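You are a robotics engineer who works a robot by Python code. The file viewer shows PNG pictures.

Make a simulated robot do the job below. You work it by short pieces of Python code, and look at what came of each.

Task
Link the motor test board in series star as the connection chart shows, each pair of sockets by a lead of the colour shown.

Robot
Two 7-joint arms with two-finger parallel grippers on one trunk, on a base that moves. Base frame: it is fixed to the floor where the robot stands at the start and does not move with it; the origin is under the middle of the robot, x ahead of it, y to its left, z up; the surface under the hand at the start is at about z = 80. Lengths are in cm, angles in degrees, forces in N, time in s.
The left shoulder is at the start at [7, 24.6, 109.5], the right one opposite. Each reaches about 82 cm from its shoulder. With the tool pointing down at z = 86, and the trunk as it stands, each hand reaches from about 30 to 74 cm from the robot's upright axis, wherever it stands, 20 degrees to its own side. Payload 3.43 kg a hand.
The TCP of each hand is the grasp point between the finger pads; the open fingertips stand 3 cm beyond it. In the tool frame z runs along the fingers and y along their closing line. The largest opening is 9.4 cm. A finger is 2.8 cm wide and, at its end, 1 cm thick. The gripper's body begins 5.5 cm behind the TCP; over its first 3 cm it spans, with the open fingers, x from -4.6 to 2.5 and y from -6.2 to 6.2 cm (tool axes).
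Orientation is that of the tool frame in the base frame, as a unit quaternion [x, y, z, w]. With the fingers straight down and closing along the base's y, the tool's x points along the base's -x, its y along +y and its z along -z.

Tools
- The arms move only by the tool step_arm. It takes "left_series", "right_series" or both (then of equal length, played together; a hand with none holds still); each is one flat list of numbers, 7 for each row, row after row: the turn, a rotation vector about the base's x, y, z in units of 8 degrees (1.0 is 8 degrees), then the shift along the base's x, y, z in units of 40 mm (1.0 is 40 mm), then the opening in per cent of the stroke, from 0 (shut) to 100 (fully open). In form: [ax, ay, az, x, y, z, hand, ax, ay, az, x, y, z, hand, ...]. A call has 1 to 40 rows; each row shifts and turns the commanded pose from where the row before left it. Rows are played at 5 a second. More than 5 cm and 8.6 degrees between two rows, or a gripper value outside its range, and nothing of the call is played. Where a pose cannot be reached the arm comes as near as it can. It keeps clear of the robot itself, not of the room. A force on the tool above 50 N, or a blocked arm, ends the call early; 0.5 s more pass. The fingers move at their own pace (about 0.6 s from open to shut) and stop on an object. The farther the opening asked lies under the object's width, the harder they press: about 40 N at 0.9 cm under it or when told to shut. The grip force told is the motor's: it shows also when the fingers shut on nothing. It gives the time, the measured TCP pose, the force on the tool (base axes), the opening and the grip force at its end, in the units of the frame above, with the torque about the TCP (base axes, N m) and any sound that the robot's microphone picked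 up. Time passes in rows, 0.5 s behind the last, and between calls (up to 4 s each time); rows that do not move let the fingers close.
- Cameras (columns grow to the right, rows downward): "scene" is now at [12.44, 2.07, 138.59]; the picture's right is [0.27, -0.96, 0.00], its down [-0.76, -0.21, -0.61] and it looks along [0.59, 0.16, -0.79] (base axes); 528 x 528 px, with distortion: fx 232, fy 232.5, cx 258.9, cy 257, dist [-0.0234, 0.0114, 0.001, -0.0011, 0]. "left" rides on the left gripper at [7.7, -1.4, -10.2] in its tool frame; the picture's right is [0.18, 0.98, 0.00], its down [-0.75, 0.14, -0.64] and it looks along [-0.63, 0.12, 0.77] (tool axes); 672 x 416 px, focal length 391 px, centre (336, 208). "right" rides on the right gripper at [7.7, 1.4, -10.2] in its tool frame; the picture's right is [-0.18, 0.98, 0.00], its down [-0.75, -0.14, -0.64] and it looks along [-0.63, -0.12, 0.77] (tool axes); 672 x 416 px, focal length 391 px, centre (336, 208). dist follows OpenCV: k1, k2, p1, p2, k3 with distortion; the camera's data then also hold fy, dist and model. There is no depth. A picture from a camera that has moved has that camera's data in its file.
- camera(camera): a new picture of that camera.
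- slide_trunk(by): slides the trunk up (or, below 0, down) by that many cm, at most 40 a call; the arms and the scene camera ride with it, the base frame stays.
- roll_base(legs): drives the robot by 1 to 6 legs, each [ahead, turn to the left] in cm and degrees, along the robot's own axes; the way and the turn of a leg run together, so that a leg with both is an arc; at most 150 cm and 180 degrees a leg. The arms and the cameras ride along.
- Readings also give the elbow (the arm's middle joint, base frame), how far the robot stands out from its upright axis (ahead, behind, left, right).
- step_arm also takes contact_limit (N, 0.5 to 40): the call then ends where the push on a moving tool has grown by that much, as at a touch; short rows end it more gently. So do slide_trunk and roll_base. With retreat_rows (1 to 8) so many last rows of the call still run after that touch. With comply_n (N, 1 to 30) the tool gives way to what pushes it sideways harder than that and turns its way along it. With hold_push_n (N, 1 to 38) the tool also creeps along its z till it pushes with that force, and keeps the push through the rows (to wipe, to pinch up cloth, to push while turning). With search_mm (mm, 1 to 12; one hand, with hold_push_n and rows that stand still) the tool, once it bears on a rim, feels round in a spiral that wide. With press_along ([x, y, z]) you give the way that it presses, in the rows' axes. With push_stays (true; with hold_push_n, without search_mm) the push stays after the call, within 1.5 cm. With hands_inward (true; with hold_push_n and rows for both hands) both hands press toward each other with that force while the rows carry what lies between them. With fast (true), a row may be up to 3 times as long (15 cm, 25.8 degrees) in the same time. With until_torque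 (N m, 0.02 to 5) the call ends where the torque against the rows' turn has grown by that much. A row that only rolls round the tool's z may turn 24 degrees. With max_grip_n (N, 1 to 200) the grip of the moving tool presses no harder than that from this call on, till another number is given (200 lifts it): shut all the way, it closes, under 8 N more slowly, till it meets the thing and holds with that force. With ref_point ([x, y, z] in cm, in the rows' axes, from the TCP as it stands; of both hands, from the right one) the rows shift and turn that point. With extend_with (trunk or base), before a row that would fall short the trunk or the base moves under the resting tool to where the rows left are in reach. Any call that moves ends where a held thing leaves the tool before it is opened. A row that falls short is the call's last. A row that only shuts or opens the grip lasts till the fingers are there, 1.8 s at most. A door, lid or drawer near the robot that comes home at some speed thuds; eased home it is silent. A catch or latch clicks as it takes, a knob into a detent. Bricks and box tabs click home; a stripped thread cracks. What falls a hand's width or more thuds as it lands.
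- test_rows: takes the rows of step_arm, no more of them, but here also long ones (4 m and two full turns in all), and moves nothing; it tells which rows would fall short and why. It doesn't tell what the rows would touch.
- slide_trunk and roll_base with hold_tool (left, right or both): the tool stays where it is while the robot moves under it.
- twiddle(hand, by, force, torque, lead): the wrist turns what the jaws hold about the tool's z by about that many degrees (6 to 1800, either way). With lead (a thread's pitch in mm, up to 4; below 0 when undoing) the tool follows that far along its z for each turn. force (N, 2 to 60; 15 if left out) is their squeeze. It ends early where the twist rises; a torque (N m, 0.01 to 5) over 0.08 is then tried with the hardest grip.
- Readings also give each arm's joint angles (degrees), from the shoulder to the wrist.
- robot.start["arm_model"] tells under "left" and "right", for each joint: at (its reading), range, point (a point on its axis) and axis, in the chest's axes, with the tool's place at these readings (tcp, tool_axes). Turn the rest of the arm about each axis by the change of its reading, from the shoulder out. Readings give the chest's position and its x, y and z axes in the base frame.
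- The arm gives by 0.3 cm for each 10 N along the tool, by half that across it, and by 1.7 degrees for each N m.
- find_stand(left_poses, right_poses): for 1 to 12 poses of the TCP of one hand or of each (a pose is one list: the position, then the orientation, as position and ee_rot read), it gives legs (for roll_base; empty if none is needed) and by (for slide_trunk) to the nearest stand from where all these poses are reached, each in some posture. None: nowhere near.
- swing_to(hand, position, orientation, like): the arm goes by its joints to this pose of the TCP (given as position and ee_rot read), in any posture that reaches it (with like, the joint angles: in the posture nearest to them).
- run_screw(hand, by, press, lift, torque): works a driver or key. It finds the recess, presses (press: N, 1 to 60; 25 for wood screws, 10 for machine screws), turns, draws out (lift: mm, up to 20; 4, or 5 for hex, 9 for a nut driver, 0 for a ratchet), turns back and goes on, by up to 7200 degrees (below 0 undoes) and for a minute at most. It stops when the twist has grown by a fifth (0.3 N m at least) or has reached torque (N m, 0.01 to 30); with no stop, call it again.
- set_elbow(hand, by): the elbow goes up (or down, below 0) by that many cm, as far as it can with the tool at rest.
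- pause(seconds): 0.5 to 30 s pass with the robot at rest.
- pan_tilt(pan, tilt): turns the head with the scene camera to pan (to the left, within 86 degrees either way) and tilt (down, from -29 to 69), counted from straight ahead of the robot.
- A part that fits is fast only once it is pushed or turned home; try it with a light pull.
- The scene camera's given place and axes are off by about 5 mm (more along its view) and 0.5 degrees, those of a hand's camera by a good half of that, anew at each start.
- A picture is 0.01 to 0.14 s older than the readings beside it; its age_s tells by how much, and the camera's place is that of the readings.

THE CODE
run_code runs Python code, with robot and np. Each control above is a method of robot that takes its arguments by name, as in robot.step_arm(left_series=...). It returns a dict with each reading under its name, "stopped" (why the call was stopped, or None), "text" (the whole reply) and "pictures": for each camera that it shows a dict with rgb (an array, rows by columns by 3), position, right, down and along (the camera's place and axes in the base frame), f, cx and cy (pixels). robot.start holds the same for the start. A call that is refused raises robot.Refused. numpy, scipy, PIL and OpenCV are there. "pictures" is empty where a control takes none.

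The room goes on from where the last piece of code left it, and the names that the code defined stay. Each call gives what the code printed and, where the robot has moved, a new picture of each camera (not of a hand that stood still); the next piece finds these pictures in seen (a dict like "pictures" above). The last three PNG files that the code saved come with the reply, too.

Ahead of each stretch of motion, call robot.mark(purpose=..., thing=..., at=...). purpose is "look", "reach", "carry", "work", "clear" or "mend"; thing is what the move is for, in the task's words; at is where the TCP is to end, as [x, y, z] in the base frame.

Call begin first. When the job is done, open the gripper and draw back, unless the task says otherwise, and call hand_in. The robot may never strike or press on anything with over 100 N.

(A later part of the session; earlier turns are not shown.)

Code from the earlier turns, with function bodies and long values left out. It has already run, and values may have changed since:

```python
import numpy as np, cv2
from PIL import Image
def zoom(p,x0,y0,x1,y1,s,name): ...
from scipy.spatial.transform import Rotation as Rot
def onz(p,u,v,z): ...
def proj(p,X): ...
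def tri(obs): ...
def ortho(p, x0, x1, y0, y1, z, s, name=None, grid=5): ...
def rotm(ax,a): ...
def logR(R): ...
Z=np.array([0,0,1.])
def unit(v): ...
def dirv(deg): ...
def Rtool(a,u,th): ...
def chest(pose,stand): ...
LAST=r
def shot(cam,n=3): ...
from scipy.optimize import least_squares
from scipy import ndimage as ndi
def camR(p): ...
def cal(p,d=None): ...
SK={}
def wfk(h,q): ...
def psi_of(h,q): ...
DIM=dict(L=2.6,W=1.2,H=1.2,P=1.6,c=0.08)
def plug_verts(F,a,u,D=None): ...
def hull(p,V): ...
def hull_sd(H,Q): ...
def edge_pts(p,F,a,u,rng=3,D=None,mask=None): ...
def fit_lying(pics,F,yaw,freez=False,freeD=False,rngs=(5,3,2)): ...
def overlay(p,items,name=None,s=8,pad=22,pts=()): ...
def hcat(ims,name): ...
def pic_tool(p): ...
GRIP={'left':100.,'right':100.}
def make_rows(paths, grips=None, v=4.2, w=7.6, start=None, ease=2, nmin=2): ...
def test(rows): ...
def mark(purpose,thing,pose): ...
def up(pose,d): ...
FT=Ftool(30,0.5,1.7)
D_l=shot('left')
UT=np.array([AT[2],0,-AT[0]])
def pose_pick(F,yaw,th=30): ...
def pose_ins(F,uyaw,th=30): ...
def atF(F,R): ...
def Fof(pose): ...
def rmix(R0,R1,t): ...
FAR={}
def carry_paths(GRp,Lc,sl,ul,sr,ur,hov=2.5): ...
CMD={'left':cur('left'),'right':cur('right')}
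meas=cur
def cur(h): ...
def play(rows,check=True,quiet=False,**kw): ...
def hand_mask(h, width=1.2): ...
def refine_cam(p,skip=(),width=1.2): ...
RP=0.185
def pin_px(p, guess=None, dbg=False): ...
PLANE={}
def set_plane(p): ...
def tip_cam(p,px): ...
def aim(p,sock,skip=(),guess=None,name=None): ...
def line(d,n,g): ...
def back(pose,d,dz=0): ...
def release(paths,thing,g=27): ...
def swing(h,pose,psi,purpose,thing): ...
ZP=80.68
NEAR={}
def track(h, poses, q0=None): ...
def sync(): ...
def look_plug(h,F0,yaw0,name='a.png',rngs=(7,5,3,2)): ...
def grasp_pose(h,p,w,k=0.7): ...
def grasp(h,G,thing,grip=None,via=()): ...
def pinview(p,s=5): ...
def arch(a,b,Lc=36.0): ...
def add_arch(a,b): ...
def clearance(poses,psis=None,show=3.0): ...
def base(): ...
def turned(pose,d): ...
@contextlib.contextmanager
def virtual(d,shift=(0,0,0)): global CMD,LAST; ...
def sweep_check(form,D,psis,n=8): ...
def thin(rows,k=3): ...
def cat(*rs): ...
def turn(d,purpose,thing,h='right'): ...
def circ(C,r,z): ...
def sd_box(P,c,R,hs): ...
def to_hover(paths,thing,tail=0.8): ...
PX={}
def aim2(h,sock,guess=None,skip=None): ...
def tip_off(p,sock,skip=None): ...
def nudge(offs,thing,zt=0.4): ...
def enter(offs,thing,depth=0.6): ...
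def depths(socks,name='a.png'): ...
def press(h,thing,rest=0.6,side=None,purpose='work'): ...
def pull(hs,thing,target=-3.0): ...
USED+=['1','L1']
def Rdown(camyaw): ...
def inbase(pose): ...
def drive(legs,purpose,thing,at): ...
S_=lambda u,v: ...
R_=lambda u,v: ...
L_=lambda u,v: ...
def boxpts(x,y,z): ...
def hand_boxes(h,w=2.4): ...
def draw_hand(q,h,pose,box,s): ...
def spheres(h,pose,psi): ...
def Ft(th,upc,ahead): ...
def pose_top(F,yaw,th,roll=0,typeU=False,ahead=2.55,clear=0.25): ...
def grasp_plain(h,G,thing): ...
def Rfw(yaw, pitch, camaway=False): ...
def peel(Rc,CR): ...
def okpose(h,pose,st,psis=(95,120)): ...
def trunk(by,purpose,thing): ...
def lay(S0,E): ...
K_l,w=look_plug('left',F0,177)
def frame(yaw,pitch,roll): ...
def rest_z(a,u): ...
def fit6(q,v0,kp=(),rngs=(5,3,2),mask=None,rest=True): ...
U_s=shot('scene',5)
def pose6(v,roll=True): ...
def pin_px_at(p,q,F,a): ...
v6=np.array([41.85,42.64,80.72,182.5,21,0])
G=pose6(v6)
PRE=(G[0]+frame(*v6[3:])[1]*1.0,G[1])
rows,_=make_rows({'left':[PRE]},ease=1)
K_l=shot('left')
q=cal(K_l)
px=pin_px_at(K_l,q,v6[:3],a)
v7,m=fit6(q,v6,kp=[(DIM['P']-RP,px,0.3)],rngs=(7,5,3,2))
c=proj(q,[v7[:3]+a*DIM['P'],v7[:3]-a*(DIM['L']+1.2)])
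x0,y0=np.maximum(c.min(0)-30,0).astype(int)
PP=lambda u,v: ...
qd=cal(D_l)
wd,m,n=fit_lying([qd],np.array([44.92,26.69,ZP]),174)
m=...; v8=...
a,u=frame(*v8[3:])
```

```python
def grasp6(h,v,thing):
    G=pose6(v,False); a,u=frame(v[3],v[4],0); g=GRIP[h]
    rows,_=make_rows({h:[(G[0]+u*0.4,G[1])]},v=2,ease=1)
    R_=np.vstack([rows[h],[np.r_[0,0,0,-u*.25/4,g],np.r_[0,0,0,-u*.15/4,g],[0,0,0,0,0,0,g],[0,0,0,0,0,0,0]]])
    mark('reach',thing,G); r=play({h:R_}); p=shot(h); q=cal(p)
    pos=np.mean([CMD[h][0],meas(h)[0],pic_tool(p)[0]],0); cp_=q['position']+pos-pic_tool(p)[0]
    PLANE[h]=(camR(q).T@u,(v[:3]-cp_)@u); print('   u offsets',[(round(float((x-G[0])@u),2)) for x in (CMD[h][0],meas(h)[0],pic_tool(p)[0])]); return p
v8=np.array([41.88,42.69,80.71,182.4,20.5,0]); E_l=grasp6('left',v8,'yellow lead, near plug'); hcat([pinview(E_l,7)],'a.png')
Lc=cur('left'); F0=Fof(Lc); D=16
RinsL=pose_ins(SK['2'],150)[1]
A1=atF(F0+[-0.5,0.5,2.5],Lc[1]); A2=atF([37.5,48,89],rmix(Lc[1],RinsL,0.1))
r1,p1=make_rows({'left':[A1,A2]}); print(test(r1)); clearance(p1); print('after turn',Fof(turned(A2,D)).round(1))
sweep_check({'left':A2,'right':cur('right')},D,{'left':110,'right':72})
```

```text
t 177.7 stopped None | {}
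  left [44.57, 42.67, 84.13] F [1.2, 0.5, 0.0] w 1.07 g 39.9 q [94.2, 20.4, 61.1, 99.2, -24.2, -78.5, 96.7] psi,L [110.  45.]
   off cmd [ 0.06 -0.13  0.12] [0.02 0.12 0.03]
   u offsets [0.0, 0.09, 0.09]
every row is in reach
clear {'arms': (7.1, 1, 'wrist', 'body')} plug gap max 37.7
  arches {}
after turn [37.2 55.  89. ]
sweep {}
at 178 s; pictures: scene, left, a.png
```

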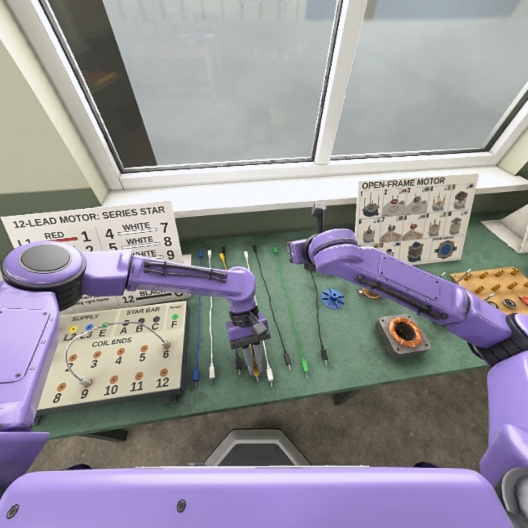

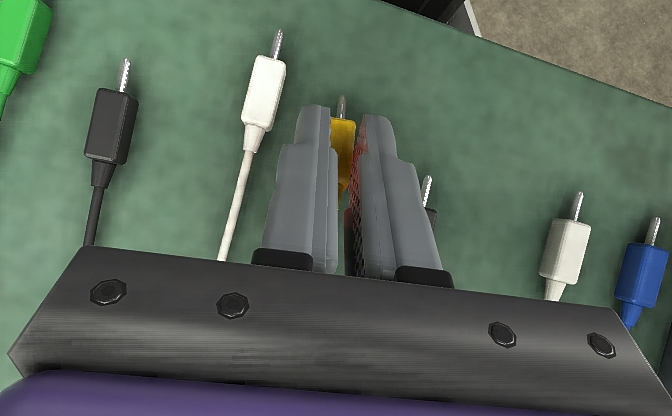

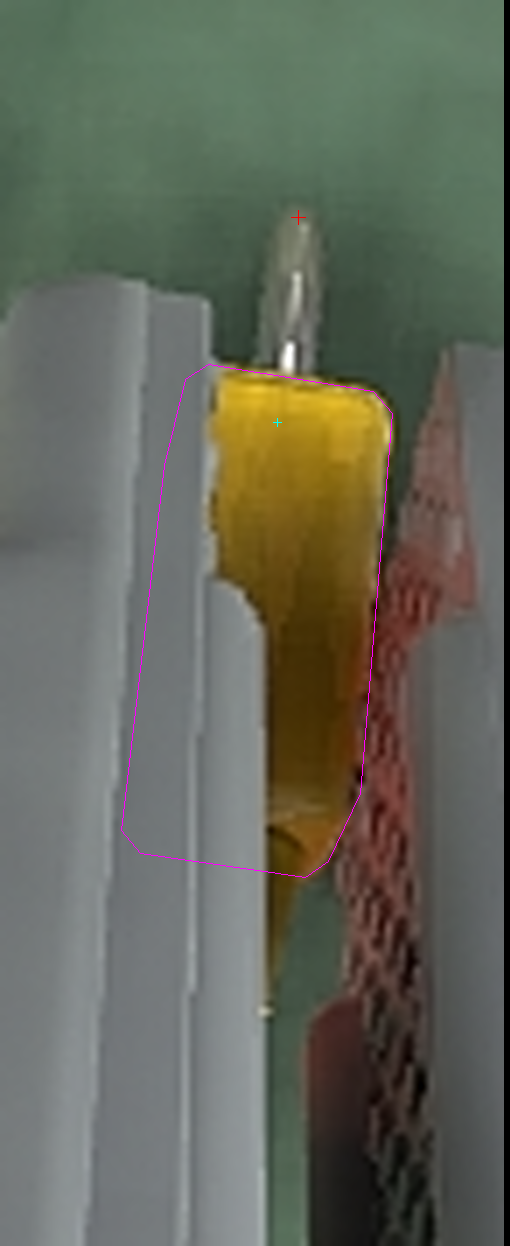

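```python
A1=atF(F0+[0.5,0.5,4.5],Lc[1]); r1,p1=make_rows({'left':[A1]})
mark('carry','yellow lead',A1); r=play(r1,quiet=True)
turn(16,'carry','yellow lead','left'); Lc=cur('left'); print(Fof(Lc).round(1))
A2=atF([38,58,89],rmix(Lc[1],RinsL,0.1))
r1,p1=make_rows({'left':[atF([42,56.5,88.5],rmix(Lc[1],RinsL,0.05)),A2]},v=2); print(test(r1)); clearance(p1)
mark('mend','yellow lead, far plug clear of the black lead',A2); r=play(r1)
V_r=shot('right'); ortho(cal(V_r),62,92,36,60,80.6,30,'a.png',2);
```

```text
turn None [12.52 49.83  2.1 ] {'left': array([-0.07,  0.19, -0.  ]), 'right': array([0.04, 0.13, 0.05])}
[43.1 51.3 85.2]
every row is in reach
clear {'arms': (7.1, 0, 'wrist', 'body')} plug gap max 38.3
  arches {'l:9-6': (1.9, 4, 'body')}
t 182.3 stopped None | {}
  left [40.04, 58.87, 92.61] F [0.5, -0.2, 0.7] w 1.07 g 40.0 q [110.4, 39.7, 60.5, 125.6, -27.2, -80.4, 101.4] psi,L [110.  34.]
   off cmd [-0.09  0.17  0.03] [ 0.02  0.32 -0.11]
at 182 s; pictures: scene, right, left, a.png
```

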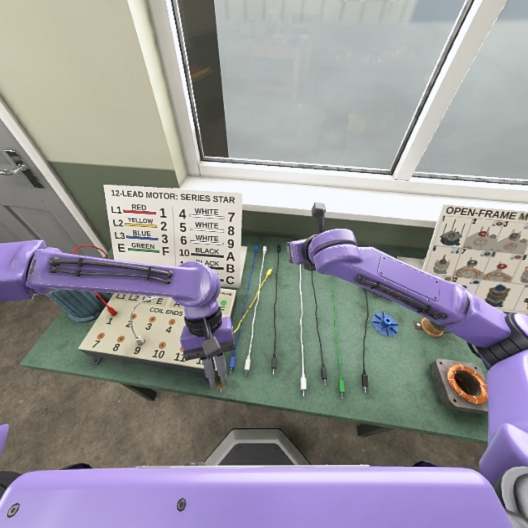

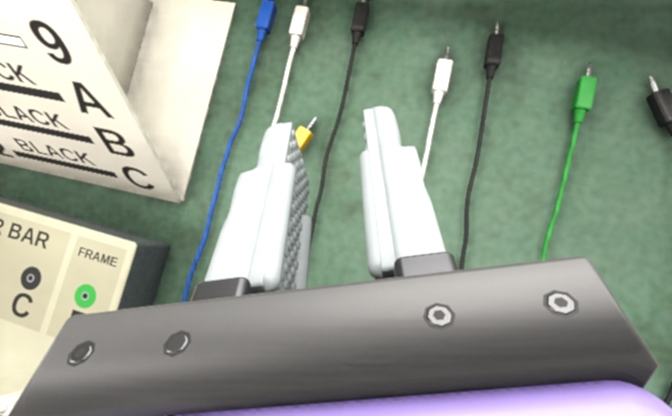

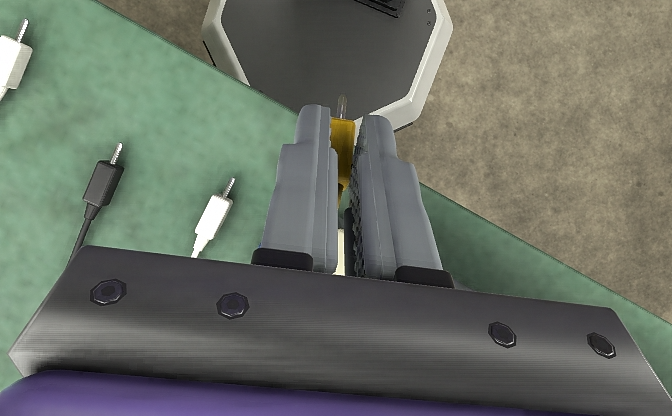

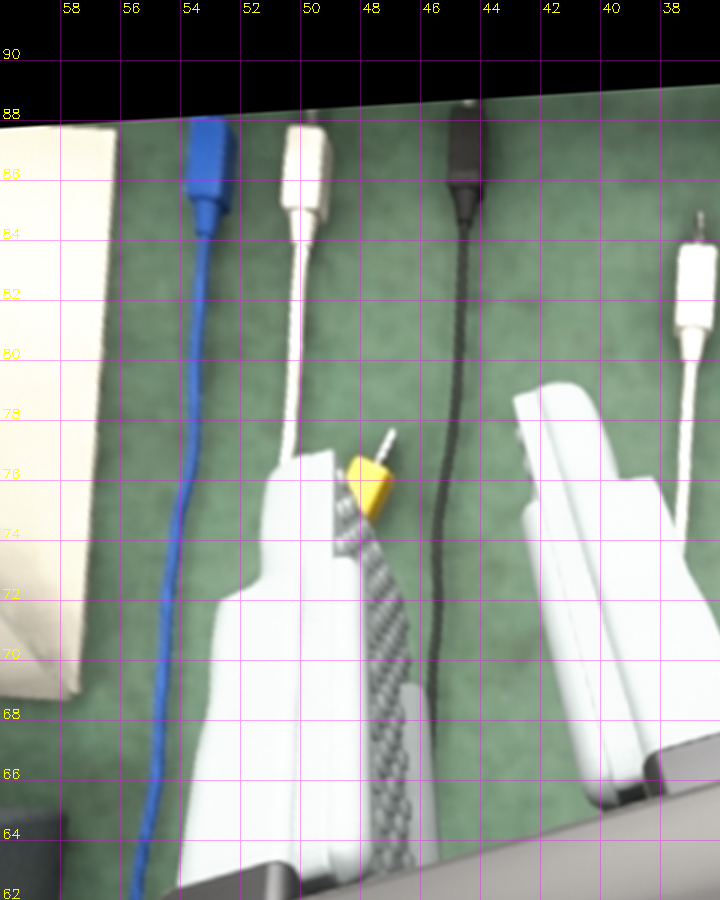

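```python
Lc=cur('left'); Rc=cur('right'); RinsL=pose_ins(SK['2'],140)[1]
WL=atF([43,61.5,89.5],rmix(Lc[1],RinsL,0.3)); print(WL[1][:,2].round(2))
Fy=np.array([76.4,47.6,ZP]); cen=Fy-1.5*dirv(-24)
GR=pose_pick(cen+1.5*dirv(-4),-4); PRER=up(GR,[-0.8,-0.3,3.2])
rows,poses=make_rows({'left':[atF([41.5,60.5,89.5],rmix(Lc[1],RinsL,0.2)),WL],'right':[atF([75,45,91],rmix(Rc[1],GR[1],0.6)),PRER]},{'right':[27,28]}); print(test(rows)); clearance(poses)
_,p2=make_rows({'left':[WL],'right':[GR]},start={'left':WL,'right':PRER}); clearance(p2)
```

```text
[-0.25 -0.13 -0.96]
every row is in reach
clear {'arms': (6.9, 6, 'body', 'wrist')} plug gap max 38.3
  arches {'l:9-6': (1.9, 5, 'block')}
clear {'arms': (6.9, 0, 'body', 'wrist'), 'r:bench': (1.9, 3, 'fing2')} plug gap max 37.2
  arches {'l:9-6': (1.9, 0, 'block')}
at 182 s; pictures: scene
```

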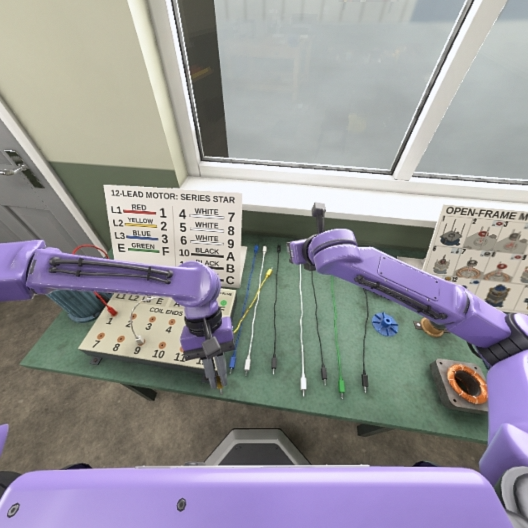

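```python
GR=pose_pick(cen+1.5*dirv(-12),-12); PRER=up(GR,[-0.8,-0.1,3.2])
rows,poses=make_rows({'left':[atF([41.5,60.5,89.5],rmix(Lc[1],RinsL,0.2)),WL],'right':[atF([75,45,91],rmix(Rc[1],GR[1],0.6)),PRER]},{'right':[27,27]}); clearance(poses)
mark('reach','yellow lead, far plug',PRER); r=play(rows)
K_r,w=look_plug('right',Fy,-24)
```

```text
clear {'arms': (5.4, 7, 'body', 'wrist')} plug gap max 38.3
  arches {'l:9-6': (1.9, 6, 'block')}
t 184.3 stopped None | {}
  left [43.96, 62.26, 93.63] F [0.6, -0.1, -0.2] w 1.07 g 40.2 q [114.5, 47.4, 62.5, 131.0, -42.6, -82.4, 92.0] psi,L [108.  32.]
  right [72.08, 48.75, 86.05] F [0.4, -0.2, -0.3] w 2.49 g 0.0 q [59.7, 17.6, 94.2, 91.8, -146.3, -104.6, -54.5] psi,L [70. 48.]
   off cmd [-0.03  0.2   0.06] [ 0.27 -0.07  0.21]
   off cmd [-0.07  0.2   0.  ] [-0.1   0.02  0.01]
right plug [ 76.52  47.49  80.68 -20.36] fit 0.55 114 moved [ 0.12 -0.11] cam-cmd [-0.07  0.21  0.03] read-cmd [-0.07  0.2   0.  ]
at 184 s; pictures: scene, right, left, a.png
```

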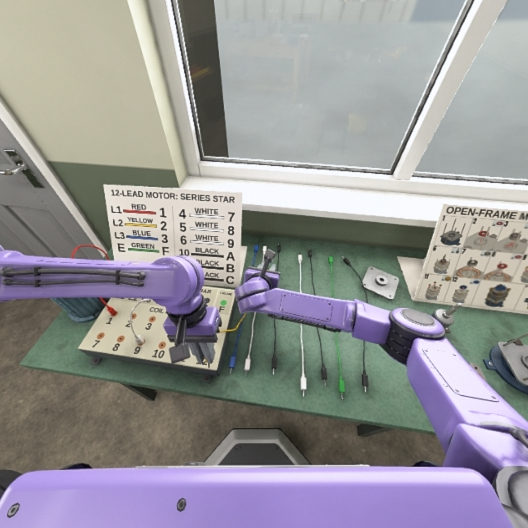

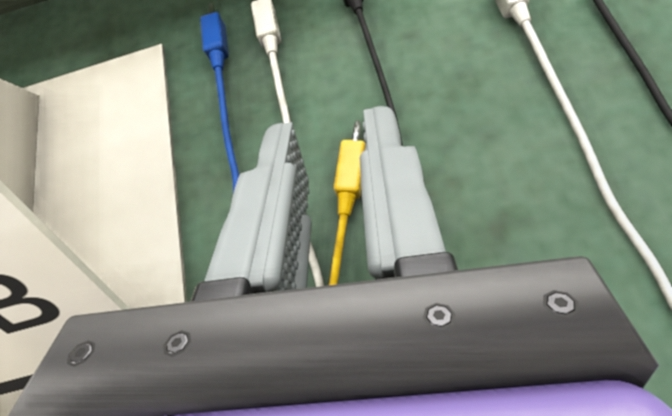

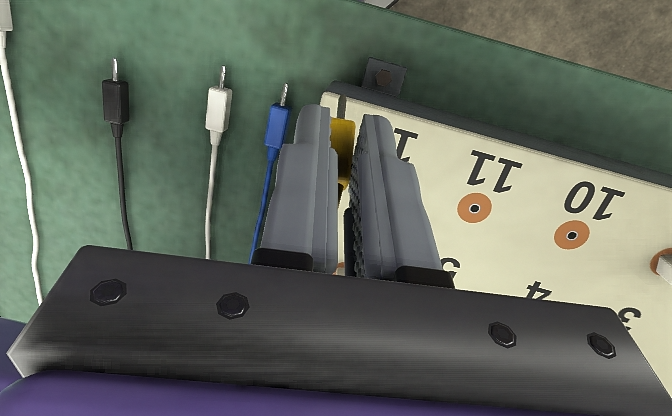

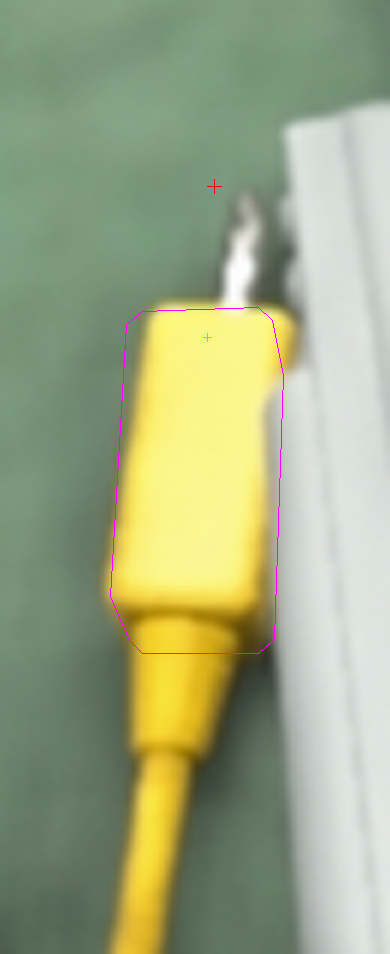

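```python
def maskf(h,width):
    M=cv2.erode(hand_mask(h,width).astype(np.uint8),np.ones((5,5),np.uint8))>0
    return lambda Q:M[np.clip(Q[:,1].round().astype(int),0,415),np.clip(Q[:,0].round().astype(int),0,671)]
def crop0(q,F,a,pad=30):
    c=proj(q,[F+a*DIM['P'],F-a*(DIM['L']+1.2)]); return np.maximum(c.min(0)-pad,0).astype(int)
q=cal(K_r); x0,y0=crop0(q,w[:3],dirv(w[3])); PP=lambda u,v:np.array([x0+u/6-.5,y0+v/6-.5])
v6,m=fit6(q,[76.5,47.4,ZP,-25,0.5,0.5],kp=[(DIM['P']-RP,PP(244,216),0.3),(-3.63,PP(168,752),0.4)],mask=maskf('right',2.0)); print(v6.round(2),m)
a,u=frame(*v6[3:]); overlay(q,[(v6[:3],a,u)],'a.png',s=6,pad=30,pts=[v6[:3]-a*3.63]);
print('white cord',[onz(q,u_,v_,80.3).round(1) for u_,v_ in ((287,120),(312,260))])
```

```text
[ 76.41  47.35  80.7  -24.66   4.07   4.05] 0.06609121832997644
white cord [array([79.4, 50.1, 80.3]), array([71.7, 50.9, 80.3])]
at 184 s; pictures: a.png
```

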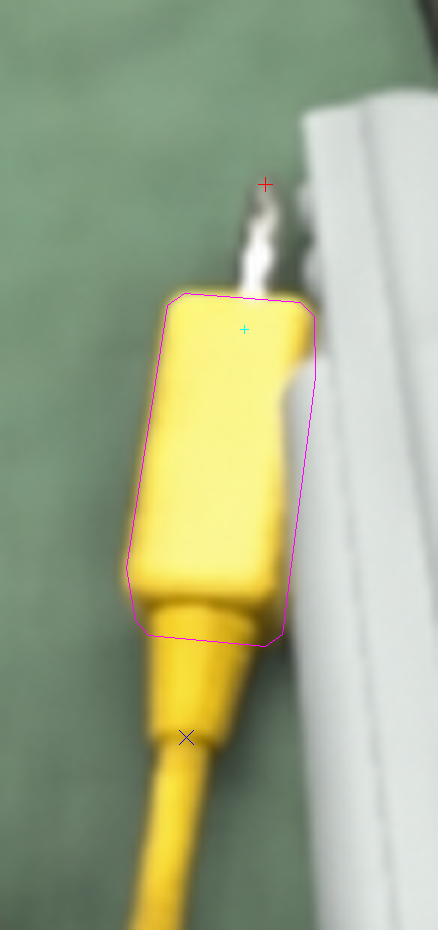

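```python
cen=np.array([76.42,47.35,ZP])-1.6*dirv(-24.7); w=np.r_[cen+1.6*dirv(-15),-15]
GR=grasp_pose('right',K_r,w,0.9); E_r=grasp('right',GR,'yellow lead, far plug',24); hcat([pinview(E_r,7)],'a.png')
for hd in (25,30,35):
    st=(base()[0],base()[1],hd,4); print(hd,okpose('left',pose_ins(SK['2'],155),st),okpose('right',pose_ins(SK['L2'],-72),st,(70,100)),np.linalg.norm(chest(pose_ins(SK['L2'],-72),st)[0]-19*chest(pose_ins(SK['L2'],-72),st)[1][:,2]-[7,-24.6,0]).round(1))
```

```text
t 185.8 stopped None | {}
  right [73.16, 48.57, 82.65] F [0.3, 0.1, -0.2] w 1.09 g 40.1 q [63.5, 14.6, 85.8, 84.3, -144.2, -101.2, -47.6] psi,L [78. 50.]
   off cmd [ 0.08  0.21 -0.2 ] [-0.15  0.01  0.32]
   z cmd/read/cam 82.85 82.65 82.77
25 True True 59.7
30 True True 57.5
35 True True 55.3
at 186 s; pictures: scene, right, a.png
```

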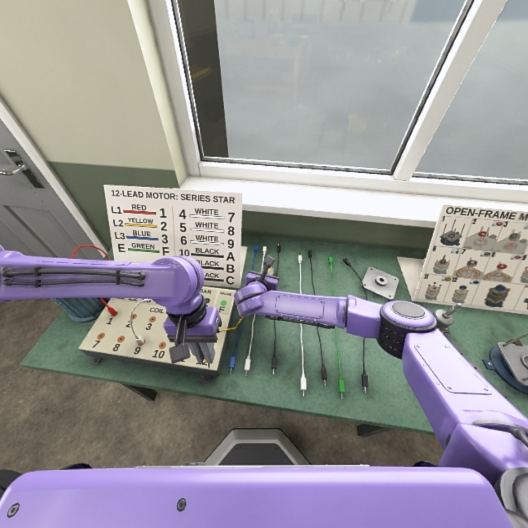

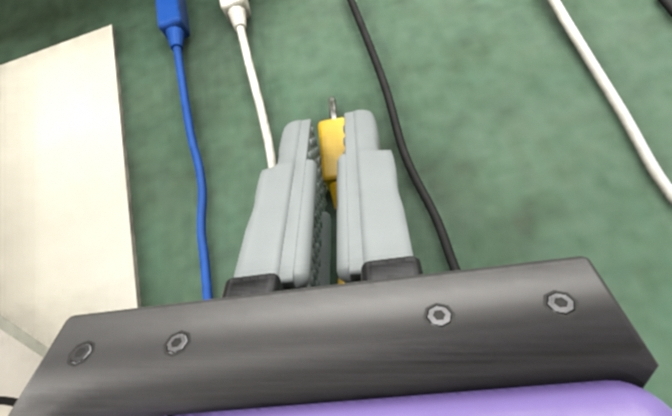

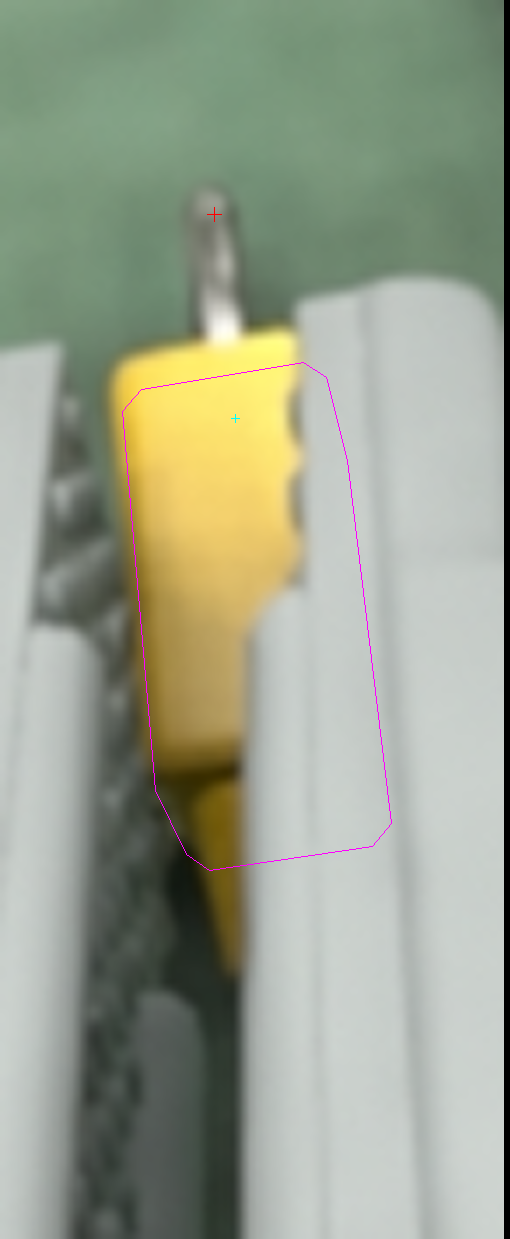

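```python
def plan_carry(D,FL,FR,Lmid,Rmid,Lp2,Rp2,v=4.2):
    fl,fr=turned(FL,-D),turned(FR,-D); Lc=cur('left'); Rc=cur('right')
    Lp=[atF(F,rmix(Lc[1],fl[1],t)) for F,t in Lmid]+[fl]; Rp=[atF(F,rmix(Rc[1],fr[1],t)) for F,t in Rmid]+[fr]
    rows,poses=make_rows({'left':Lp,'right':Rp},v=v); print('formation',Fof(fl).round(1),Fof(fr).round(1),len(rows['left']))
    rows2,_=make_rows({'left':[turned(P,-D) for P in Lp2+[up(Lp2[-1],[0,0,-3.2])]],'right':[turned(P,-D) for P in Rp2+[up(Rp2[-1],[0,0,-3.2])]]},start={'left':fl,'right':fr})
    print(test(thin(cat(rows,rows2),2))); clearance(poses); qs={h:track(h,poses[h])[-1][0] for h in poses}; ps={h:psi_of(h,qs[h])[0] for h in qs}
    sweep_check({'left':fl,'right':fr},D,ps)
    _,p2=make_rows({'left':Lp2+[up(Lp2[-1],[0,0,-2.3])],'right':Rp2+[up(Rp2[-1],[0,0,-2.3])]},start={'left':FL,'right':FR})
    with virtual(D):
        for h in qs:
            q,e=track(h,p2[h],qs[h])[-1]; ps[h]=psi_of(h,q)[0]; print(h,qs[h].round(0),'->',q.round(0),round(e,2),np.round(psi_of(h,q)),(wfk(h,q)[2][3]).round(0))
        clearance(p2,ps)
    return rows,fr
D=28; HL=pose_ins(SK['2']+[0,0,2.3],168); HR=pose_ins(SK['L2']+[0,0,2.4],-72)
FL=pose_ins([49,85,105.5],168); FR=pose_ins([61,78,105.5],-72)
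Lp2=[up(HL,[-1.5,0,9]),HL]; Rp2=[up(HR,[0,-2.5,9]),HR]
F0=Fof(cur('right'))
rows,fr=plan_carry(D,FL,FR,[([43,61,93],0.08),([48,61,104],0.55)],[(F0+[-0.5,-0.3,2.5],0.02),([72,47,96],0.45)],Lp2,Rp2)
```

```text
formation [ 61.2  63.8 105.5] [ 68.6  51.9 105.5] 18
every row is in reach
clear {'arms': (7.4, 0, 'body', 'wrist'), 'r:bench': (2.0, 0, 'fing2'), 'r:board': (2.1, 0, 'body'), 'r:chart': (2.9, 0, 'body')} plug gap max 37.5
  arches {'l:9-6': (1.9, 0, 'block')}
sweep {}
left [117.  60.  82. 122. -58. -80.  45.] -> [ 93.  48.  72. 111. -93. -55.  42.] 0.0 [100.  40.] [ 15. 103. 114.]
right [  69.   15.  140.   86.  -61. -127.   24.] -> [ 56.  -0. 139.  59. -96. -98. -11.] 0.0 [33. 57.] [52. 47. 99.]
clear {'arms': (6.2, 8, 'finger', 'fing2'), 'l:plug1': (1.8, 8, 'fing2'), 'l:plug9': (2.9, 8, 'fing2')} plug gap max 13.9
  arches {'l:1-L1': (1.8, 6, 'body'), 'l:9-6': (1.5, 8, 'body')}
at 186 s; pictures: scene
```

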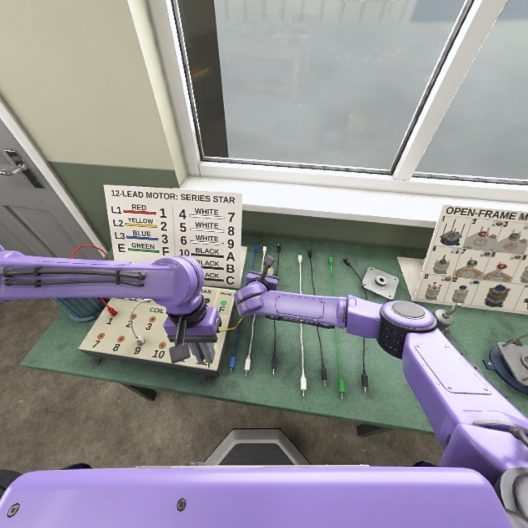

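```python
mark('carry','yellow lead to sockets L2 and 2',fr); r=play(rows)
if r is not None and not r['stopped']:
    turn(D,'carry','yellow lead to sockets L2 and 2')
    rows2,p2=make_rows({'left':Lp2+[up(HL,[0,0,-2.3])],'right':Rp2+[up(HR,[0,0,-2.3])]}); print(test(rows2))
    for h in p2:
        q,e=track(h,p2[h])[-1]; print(h,q.round(0),round(e,2),np.round(psi_of(h,q)),(wfk(h,q)[2][3]).round(0))
    M_s=shot('scene',3); zoom(M_s,150,130,400,400,3.6,'a.png')
```

```text
t 190.0 stopped None | {}
  left [59.74, 65.38, 109.03] F [1.1, -0.2, 0.0] w 1.07 g 40.0 q [117.3, 59.5, 81.7, 121.9, -58.3, -80.1, 44.7] psi,L [97. 36.]
  right [68.16, 49.96, 109.23] F [0.6, 0.3, 0.2] w 1.07 g 40.1 q [79.2, 24.0, 124.6, 86.2, -56.7, -110.4, 16.2] psi,L [61. 50.]
   off cmd [ 0.16  0.23 -0.09] [ 0.14 -0.16 -0.04]
   off cmd [-0.01  0.15  0.11] [ 0.01 -0.13  0.14]
turn None [12.75 49.93 30.2 ] {'left': array([-0.04,  0.09, -0.09]), 'right': array([-0.12,  0.03, -0.01])}
every row is in reach
left [ 94.  48.  72. 111. -92. -55.  42.] 0.0 [100.  40.] [ 15. 103. 114.]
right [ 64.   7. 121.  60. -83. -87. -10.] 0.0 [54. 57.] [ 55.  45. 102.]
at 192 s; pictures: scene, right, left, a.png
```

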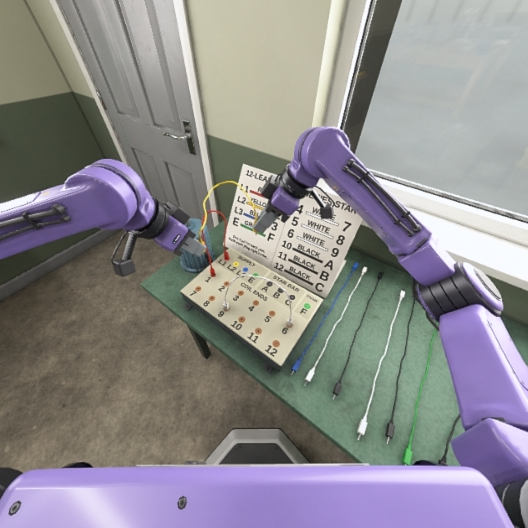

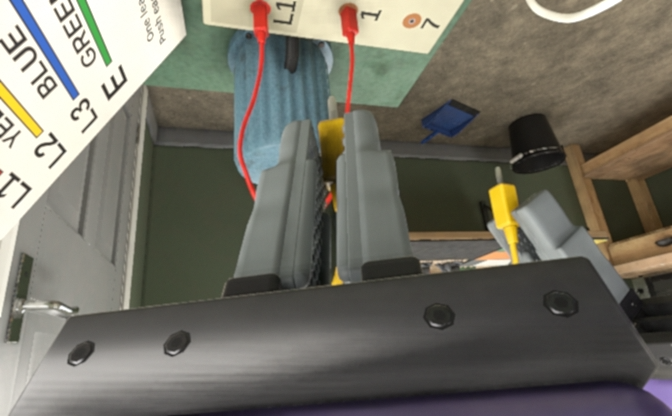

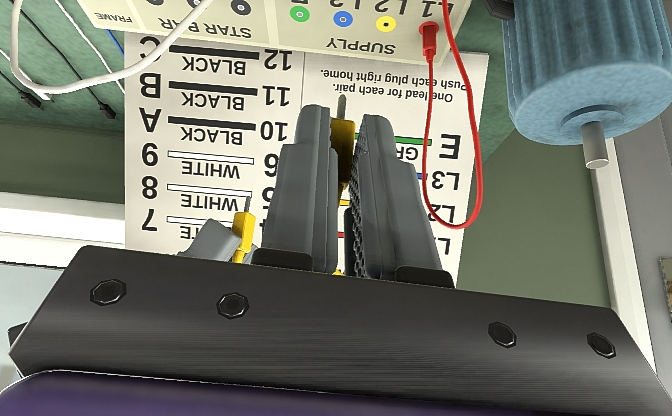

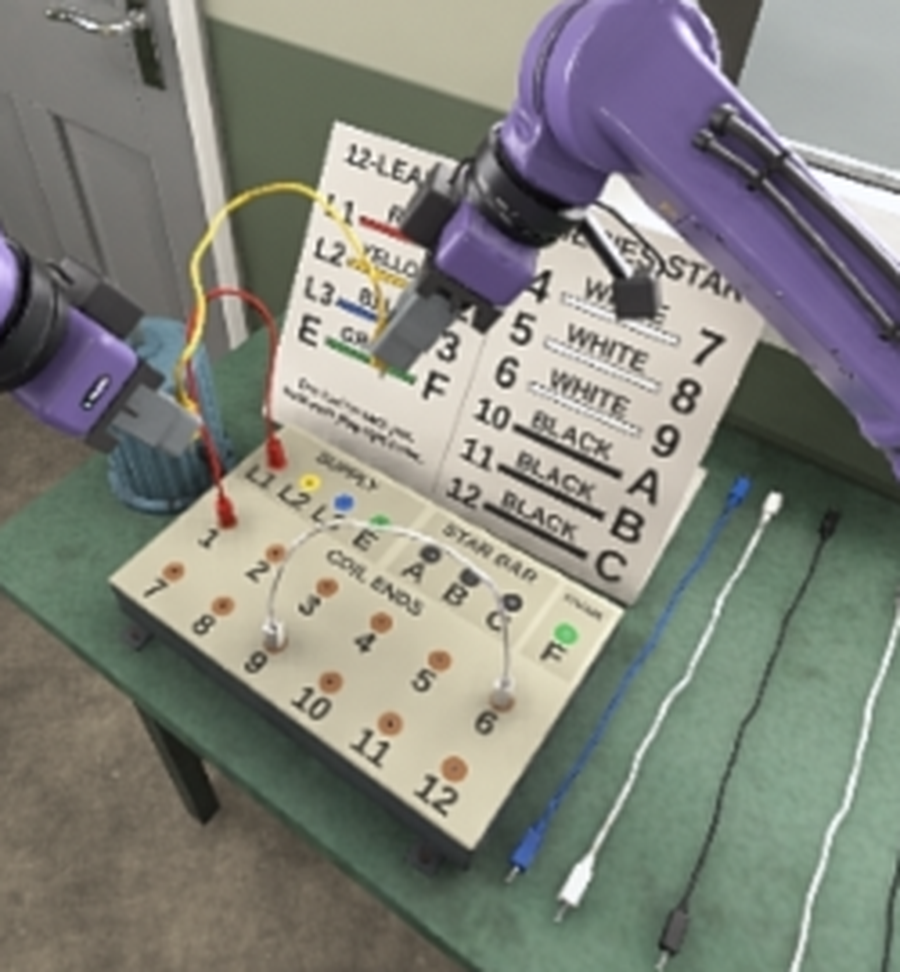

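```python
import inspect
print({k:np.round(v,2).tolist() for k,v in SK.items()})
print(NEAR,FAR)
print(base())
```

```text
{'7': [49.48, 91.55, 85.17], '1': [55.82, 90.87, 85.17], '8': [48.88, 86.0, 85.17], '2': [55.22, 85.32, 85.17], '9': [48.29, 80.45, 85.17], '3': [54.62, 79.77, 85.17], '10': [47.69, 74.9, 85.17], '4': [54.03, 74.22, 85.17], '11': [47.1, 69.35, 85.17], '5': [53.43, 68.67, 85.17], '12': [46.5, 63.8, 85.17], '6': [52.84, 63.12, 85.17], 'L1': [63.65, 91.2, 85.17], 'L2': [63.23, 87.22, 85.17], 'L3': [62.81, 83.29, 85.17], 'E': [62.38, 79.33, 85.17], 'A': [61.81, 73.97, 85.17], 'B': [61.38, 70.02, 85.17], 'C': [60.96, 66.06, 85.17], 'F': [60.43, 61.12, 85.17]}
{'r': array([ 42.72712128,  42.62006132,  80.68      , 176.65938712,   2.6       ,   1.18      ,   1.18      ]), 'g': array([ 39.65217551,  30.28025999,  80.68      , 173.62943112,   2.6       ,   1.18      ,   1.18      ]), 'b2': array([ 42.42758782,  33.93528781,  80.68      , 179.1094356 ,   2.6       ,   1.18      ,   1.18      ]), 'w2': array([ 39.98368067,  39.3518369 ,  80.68      , 176.995597  ,   2.6       ,   1.18      ,   1.18      ]), 'b1': array([ 44.57467977,  46.6856238 ,  80.68      , 177.08248836,   2.6       ,   1.18      ,   1.18      ]), 'w1': array([ 43.96761224,  53.60624495,  80.68      , 175.26271297,   2.6       ,   1.18      ,   1.18      ]), 'bl': array([ 44.35736828,  57.40279375,  80.68      , 173.51504204,   2.6       ,   1.18      ,   1.18      ])} {'w3': array([88.33363774, 21.97873162, 80.7       , -6.16245578,  2.6       ,  1.18      ,  1.18      ]), 'g': array([83.04603747, 25.50803862, 80.7       , -5.30597953,  2.6       ,  1.18      ,  1.18      ]), 'b2': array([86.03615518, 32.67645493, 80.7       , -1.19520399,  2.6       ,  1.18      ,  1.18      ]), 'w2': array([83.58468248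, 36.47459055, 80.7       , -3.75440385,  2.6       ,  1.18      ,  1.18      ]), 'r': array([86.29119849, 39.7768412 , 80.7       , -3.30076607,  2.6       ,  1.18      ,  1.18      ])}
[12.75 49.93 30.2 ]
at 192 s; pictures: none, as the robot has not moved
```

```python
r=to_hover({'left':Lp2,'right':Rp2},'yellow lead to sockets 2 and L2')
pl=shot('left'); pr=shot('right')
PX['left']=pin_px(pl)[0]; PX['right']=pin_px(pr)[0]
ol,il=aim(pl,'2',USED); or_,ir=aim(pr,'L2',USED)
hcat([il,ir],'a.png')
print(LAST['left_elbow'] if 'left_elbow' in LAST else [k for k in LAST])
```

```text
t 194.5 stopped None | {}
  left [53.13, 86.09, 90.97] F [0.0, -0.6, -0.9] w 1.07 g 39.8 q [96.9, 48.8, 72.3, 111.9, -88.4, -57.3, 41.6] psi,L [100.  40.]
  right [63.82, 85.06, 91.19] F [-0.2, 0.8, -0.4] w 1.07 g 40.3 q [66.5, 8.2, 120.2, 61.8, -80.3, -89.4, -8.3] psi,L [56. 57.]
   off cmd [ 0.03  0.32 -0.13] [ 0.14 -0.1  -0.09]
   off cmd [-0.08 -0.1  -0.01] [ 0.31 -0.06  0.33]
left 2 rings ['2', '3', '4', 'A', 'B', 'C'] e [-0.07 -0.07 -0.2   0.05 -0.01  0.03] px [341.9  99.4] 7.2 tip-socket [-0.07  0.03  0.77] axis [ 0.002  0.001 -1.   ]
right L2 rings ['8', '2', 'L2'] e [ 0.22 -0.02 -0.25  0.06  0.14  0.07] px [331.4 100.1] 6.6 tip-socket [-0.19 -0.25  0.84] axis [-0.001  0.004 -1.   ]
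[14.55, 102.6, 115.37]
at 195 s; pictures: scene, right, left, a.png
```

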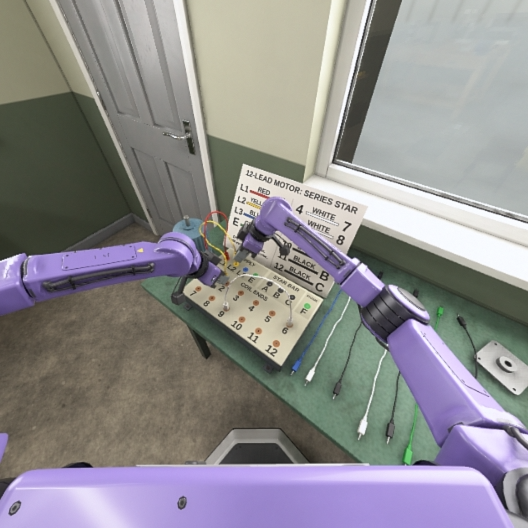

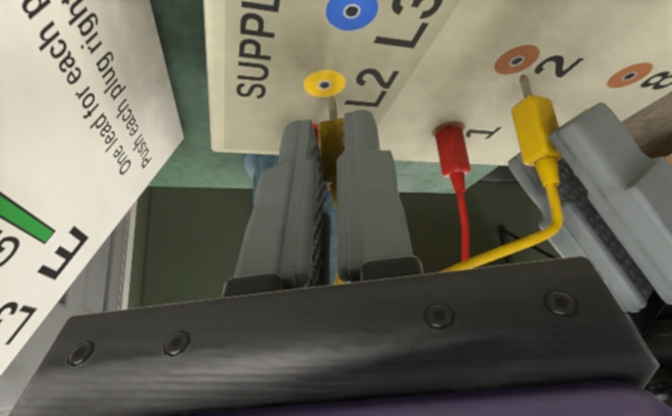

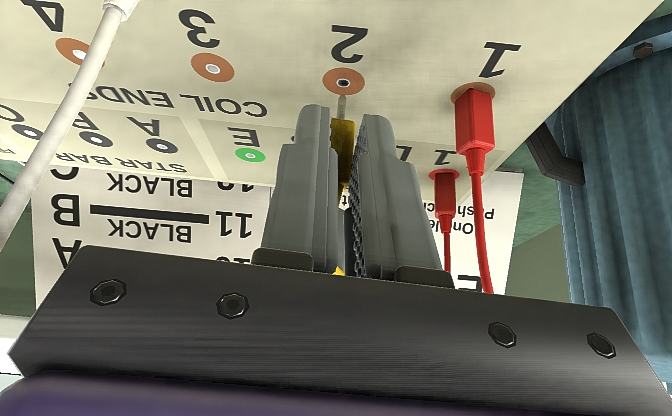

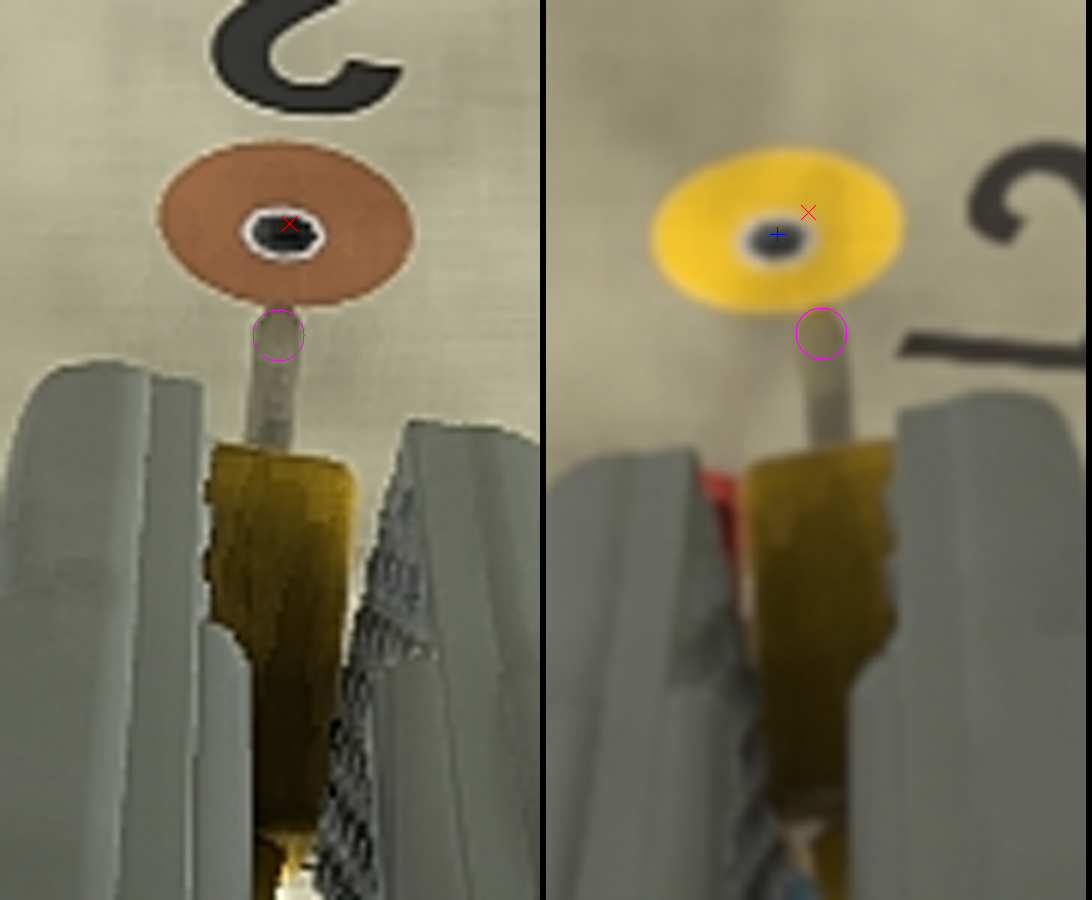

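```python
qr,rg=refine_cam(pr,USED); ql,_=refine_cam(pl,USED)
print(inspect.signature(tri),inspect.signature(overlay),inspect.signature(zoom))
T=SK['2']+ol
im=overlay(qr,[(T+[0,0,DIM['P']],-Z,unit(cur('left')[1]@UT))],s=8,pad=35)
hcat([im],'a.png')
print(proj(qr,[T,T+[0,0,RP],SK['2'],np.r_[T[:2],85.17]]))
```

```text
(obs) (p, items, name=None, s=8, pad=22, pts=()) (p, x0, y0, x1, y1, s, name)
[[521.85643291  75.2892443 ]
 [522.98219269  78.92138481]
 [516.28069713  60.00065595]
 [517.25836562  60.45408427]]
at 195 s; pictures: a.png
```

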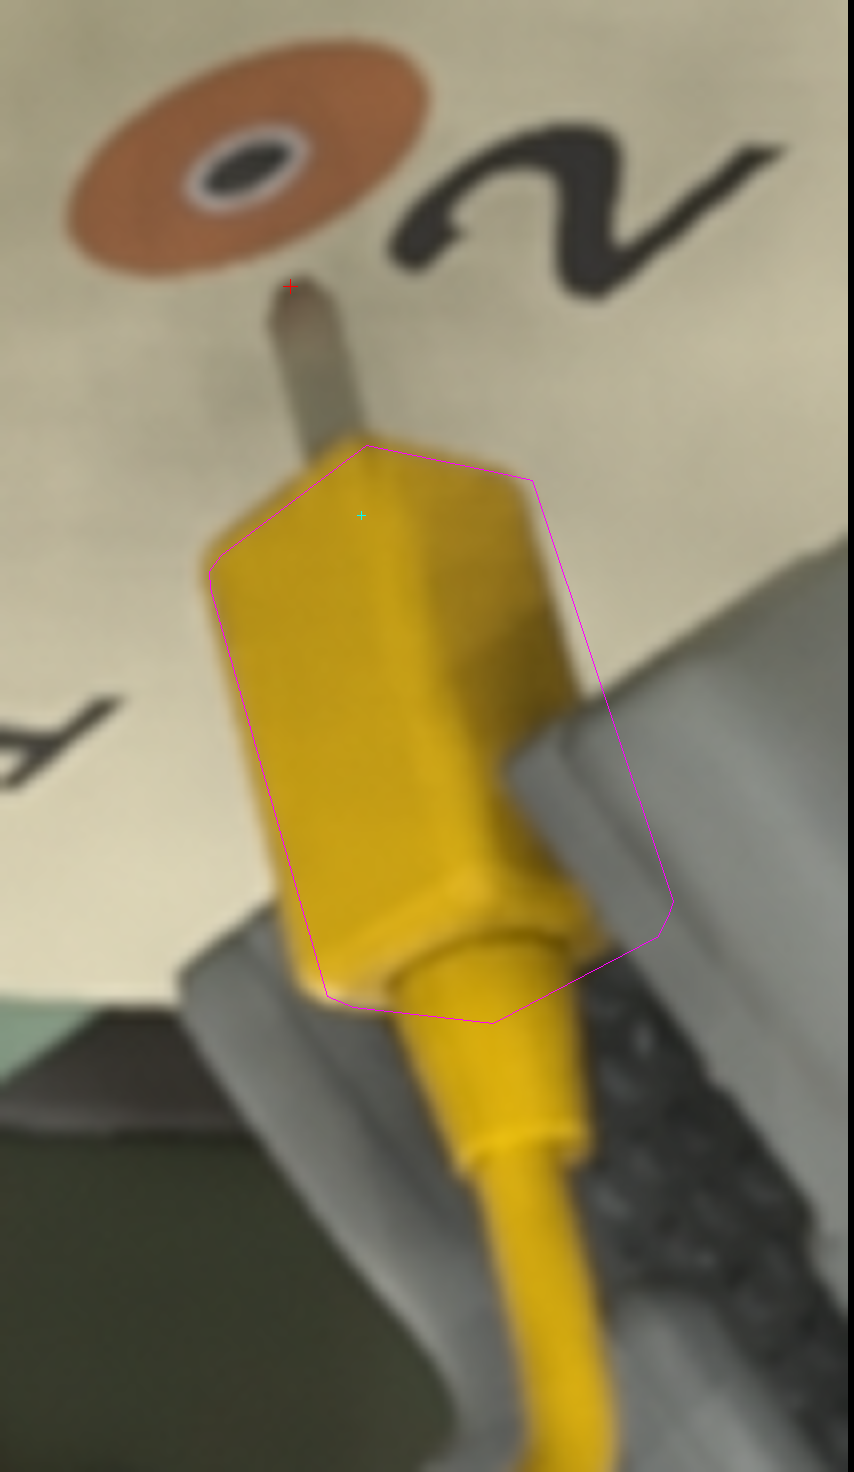

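```python
u=unit(cur('left')[1]@UT); yv=cur('left')[1][:,1]
ims=[]
for tilt,dT in ((4,[-0.05,0,-0.03]),(6,[-0.06,0,-0.04])):
    a=unit(-Z*np.cos(np.radians(tilt))+u*np.sin(np.radians(tilt))); uu=unit(u-a*(u@a)); T2=T+dT
    ims.append(overlay(qr,[(T2-a*DIM['P'],a,uu)],s=7,pad=25))
hcat(ims,'a.png')
```

```text
at 195 s; pictures: a.png
```

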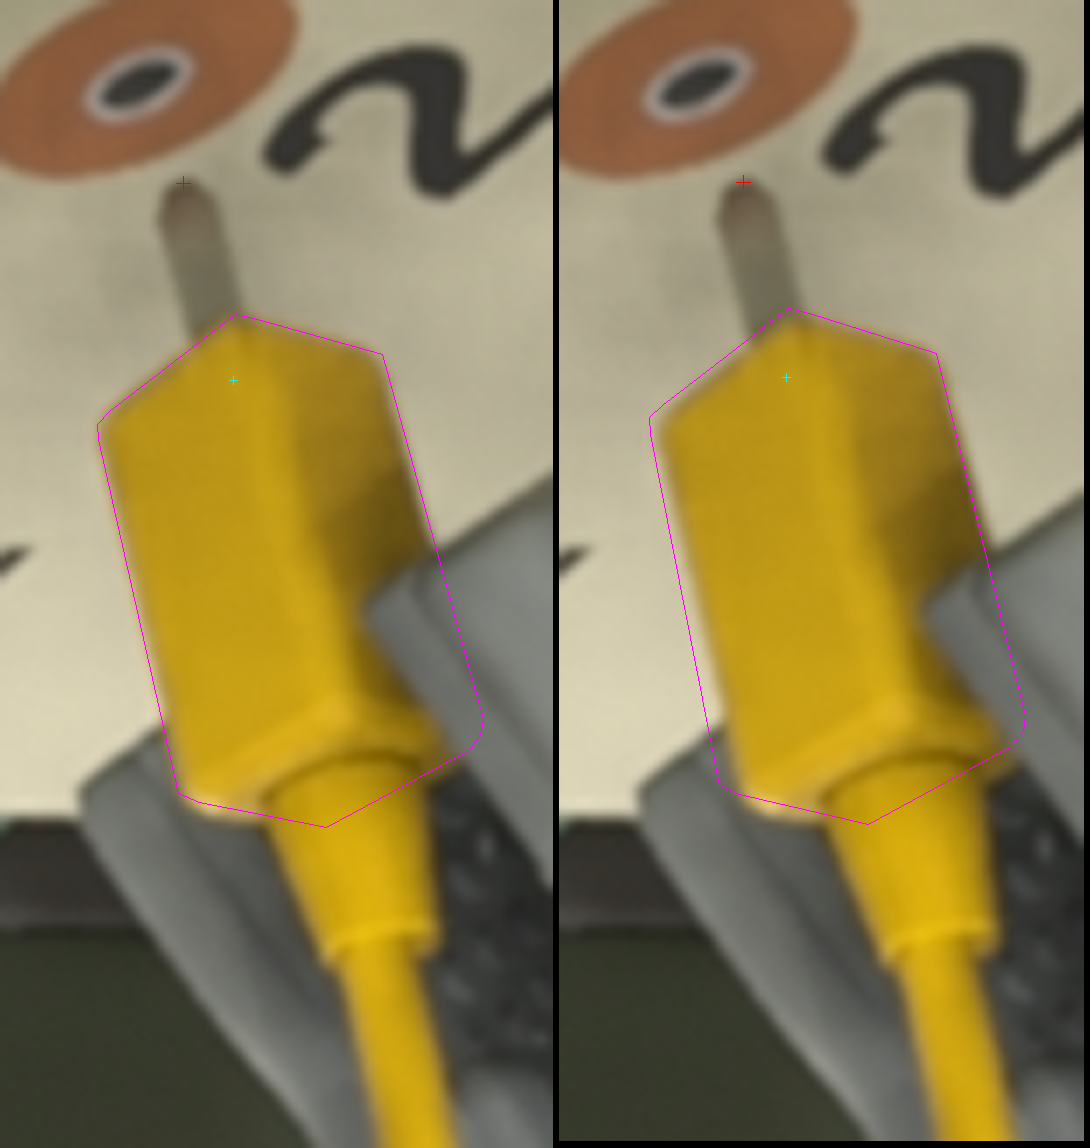

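```python
def nudge2(offs,thing,tips={},zt=0.4):
    # tips: {hand:(tip point, plug axis)} for hands that also upright their plug
    paths={}
    for h,o in offs.items():
        p,R=cur(h); d=np.array([-o[0],-o[1],zt-o[2]])
        if h in tips:
            T,a=tips[h]; ax=np.cross(a,-Z); Q=Rot.from_rotvec(unit(ax)*np.arcsin(np.linalg.norm(ax))).as_matrix()
            p=T+Q@(p-T); R=Q@R
        paths[h]=(p+d,R)
    rows={}
    for h,(p,R) in paths.items():
        rv=np.degrees(logR(R@cur(h)[1].T))/8; dp=(p-cur(h)[0])/4
        rows[h]=np.array([np.r_[rv*k,dp*k,0] for k in (.35,.35,.2,.1)])
    mark('carry',thing,list(paths.values())[-1]); return play(rows,check=False,quiet=True)
a=unit(-Z*np.cos(np.radians(3.3))+u*np.sin(np.radians(3.3)))
ol2=ol+[-0.05,0,-0.02]
r=nudge2({'left':ol2,'right':or_},'yellow lead to sockets 2 and L2',{'left':(SK['2']+ol2,a)})
pl=shot('left'); pr=shot('right')
ol,ql,_=tip_off(pl,'2'); or_,qr,_=tip_off(pr,'L2'); print(ol.round(2),or_.round(2))
ol=ol+[-0.05,0,-0.02]
u=unit(cur('left')[1]@UT)
hcat([overlay(qr,[(SK['2']+ol+[0,0,DIM['P']],-Z,u)],s=6,pad=28),overlay(ql,[(SK['2']+ol+[0,0,DIM['P']],-Z,u)],s=6,pad=28),overlay(qr,[(SK['L2']+or_+[0,0,DIM['P']],-Z,unit(cur('right')[1]@UT))],s=6,pad=28)],'a.png')
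```

```text
[ 0.13 -0.14  0.38] [0.03 0.06 0.51]
at 196 s; pictures: scene, right, left, a.png
```

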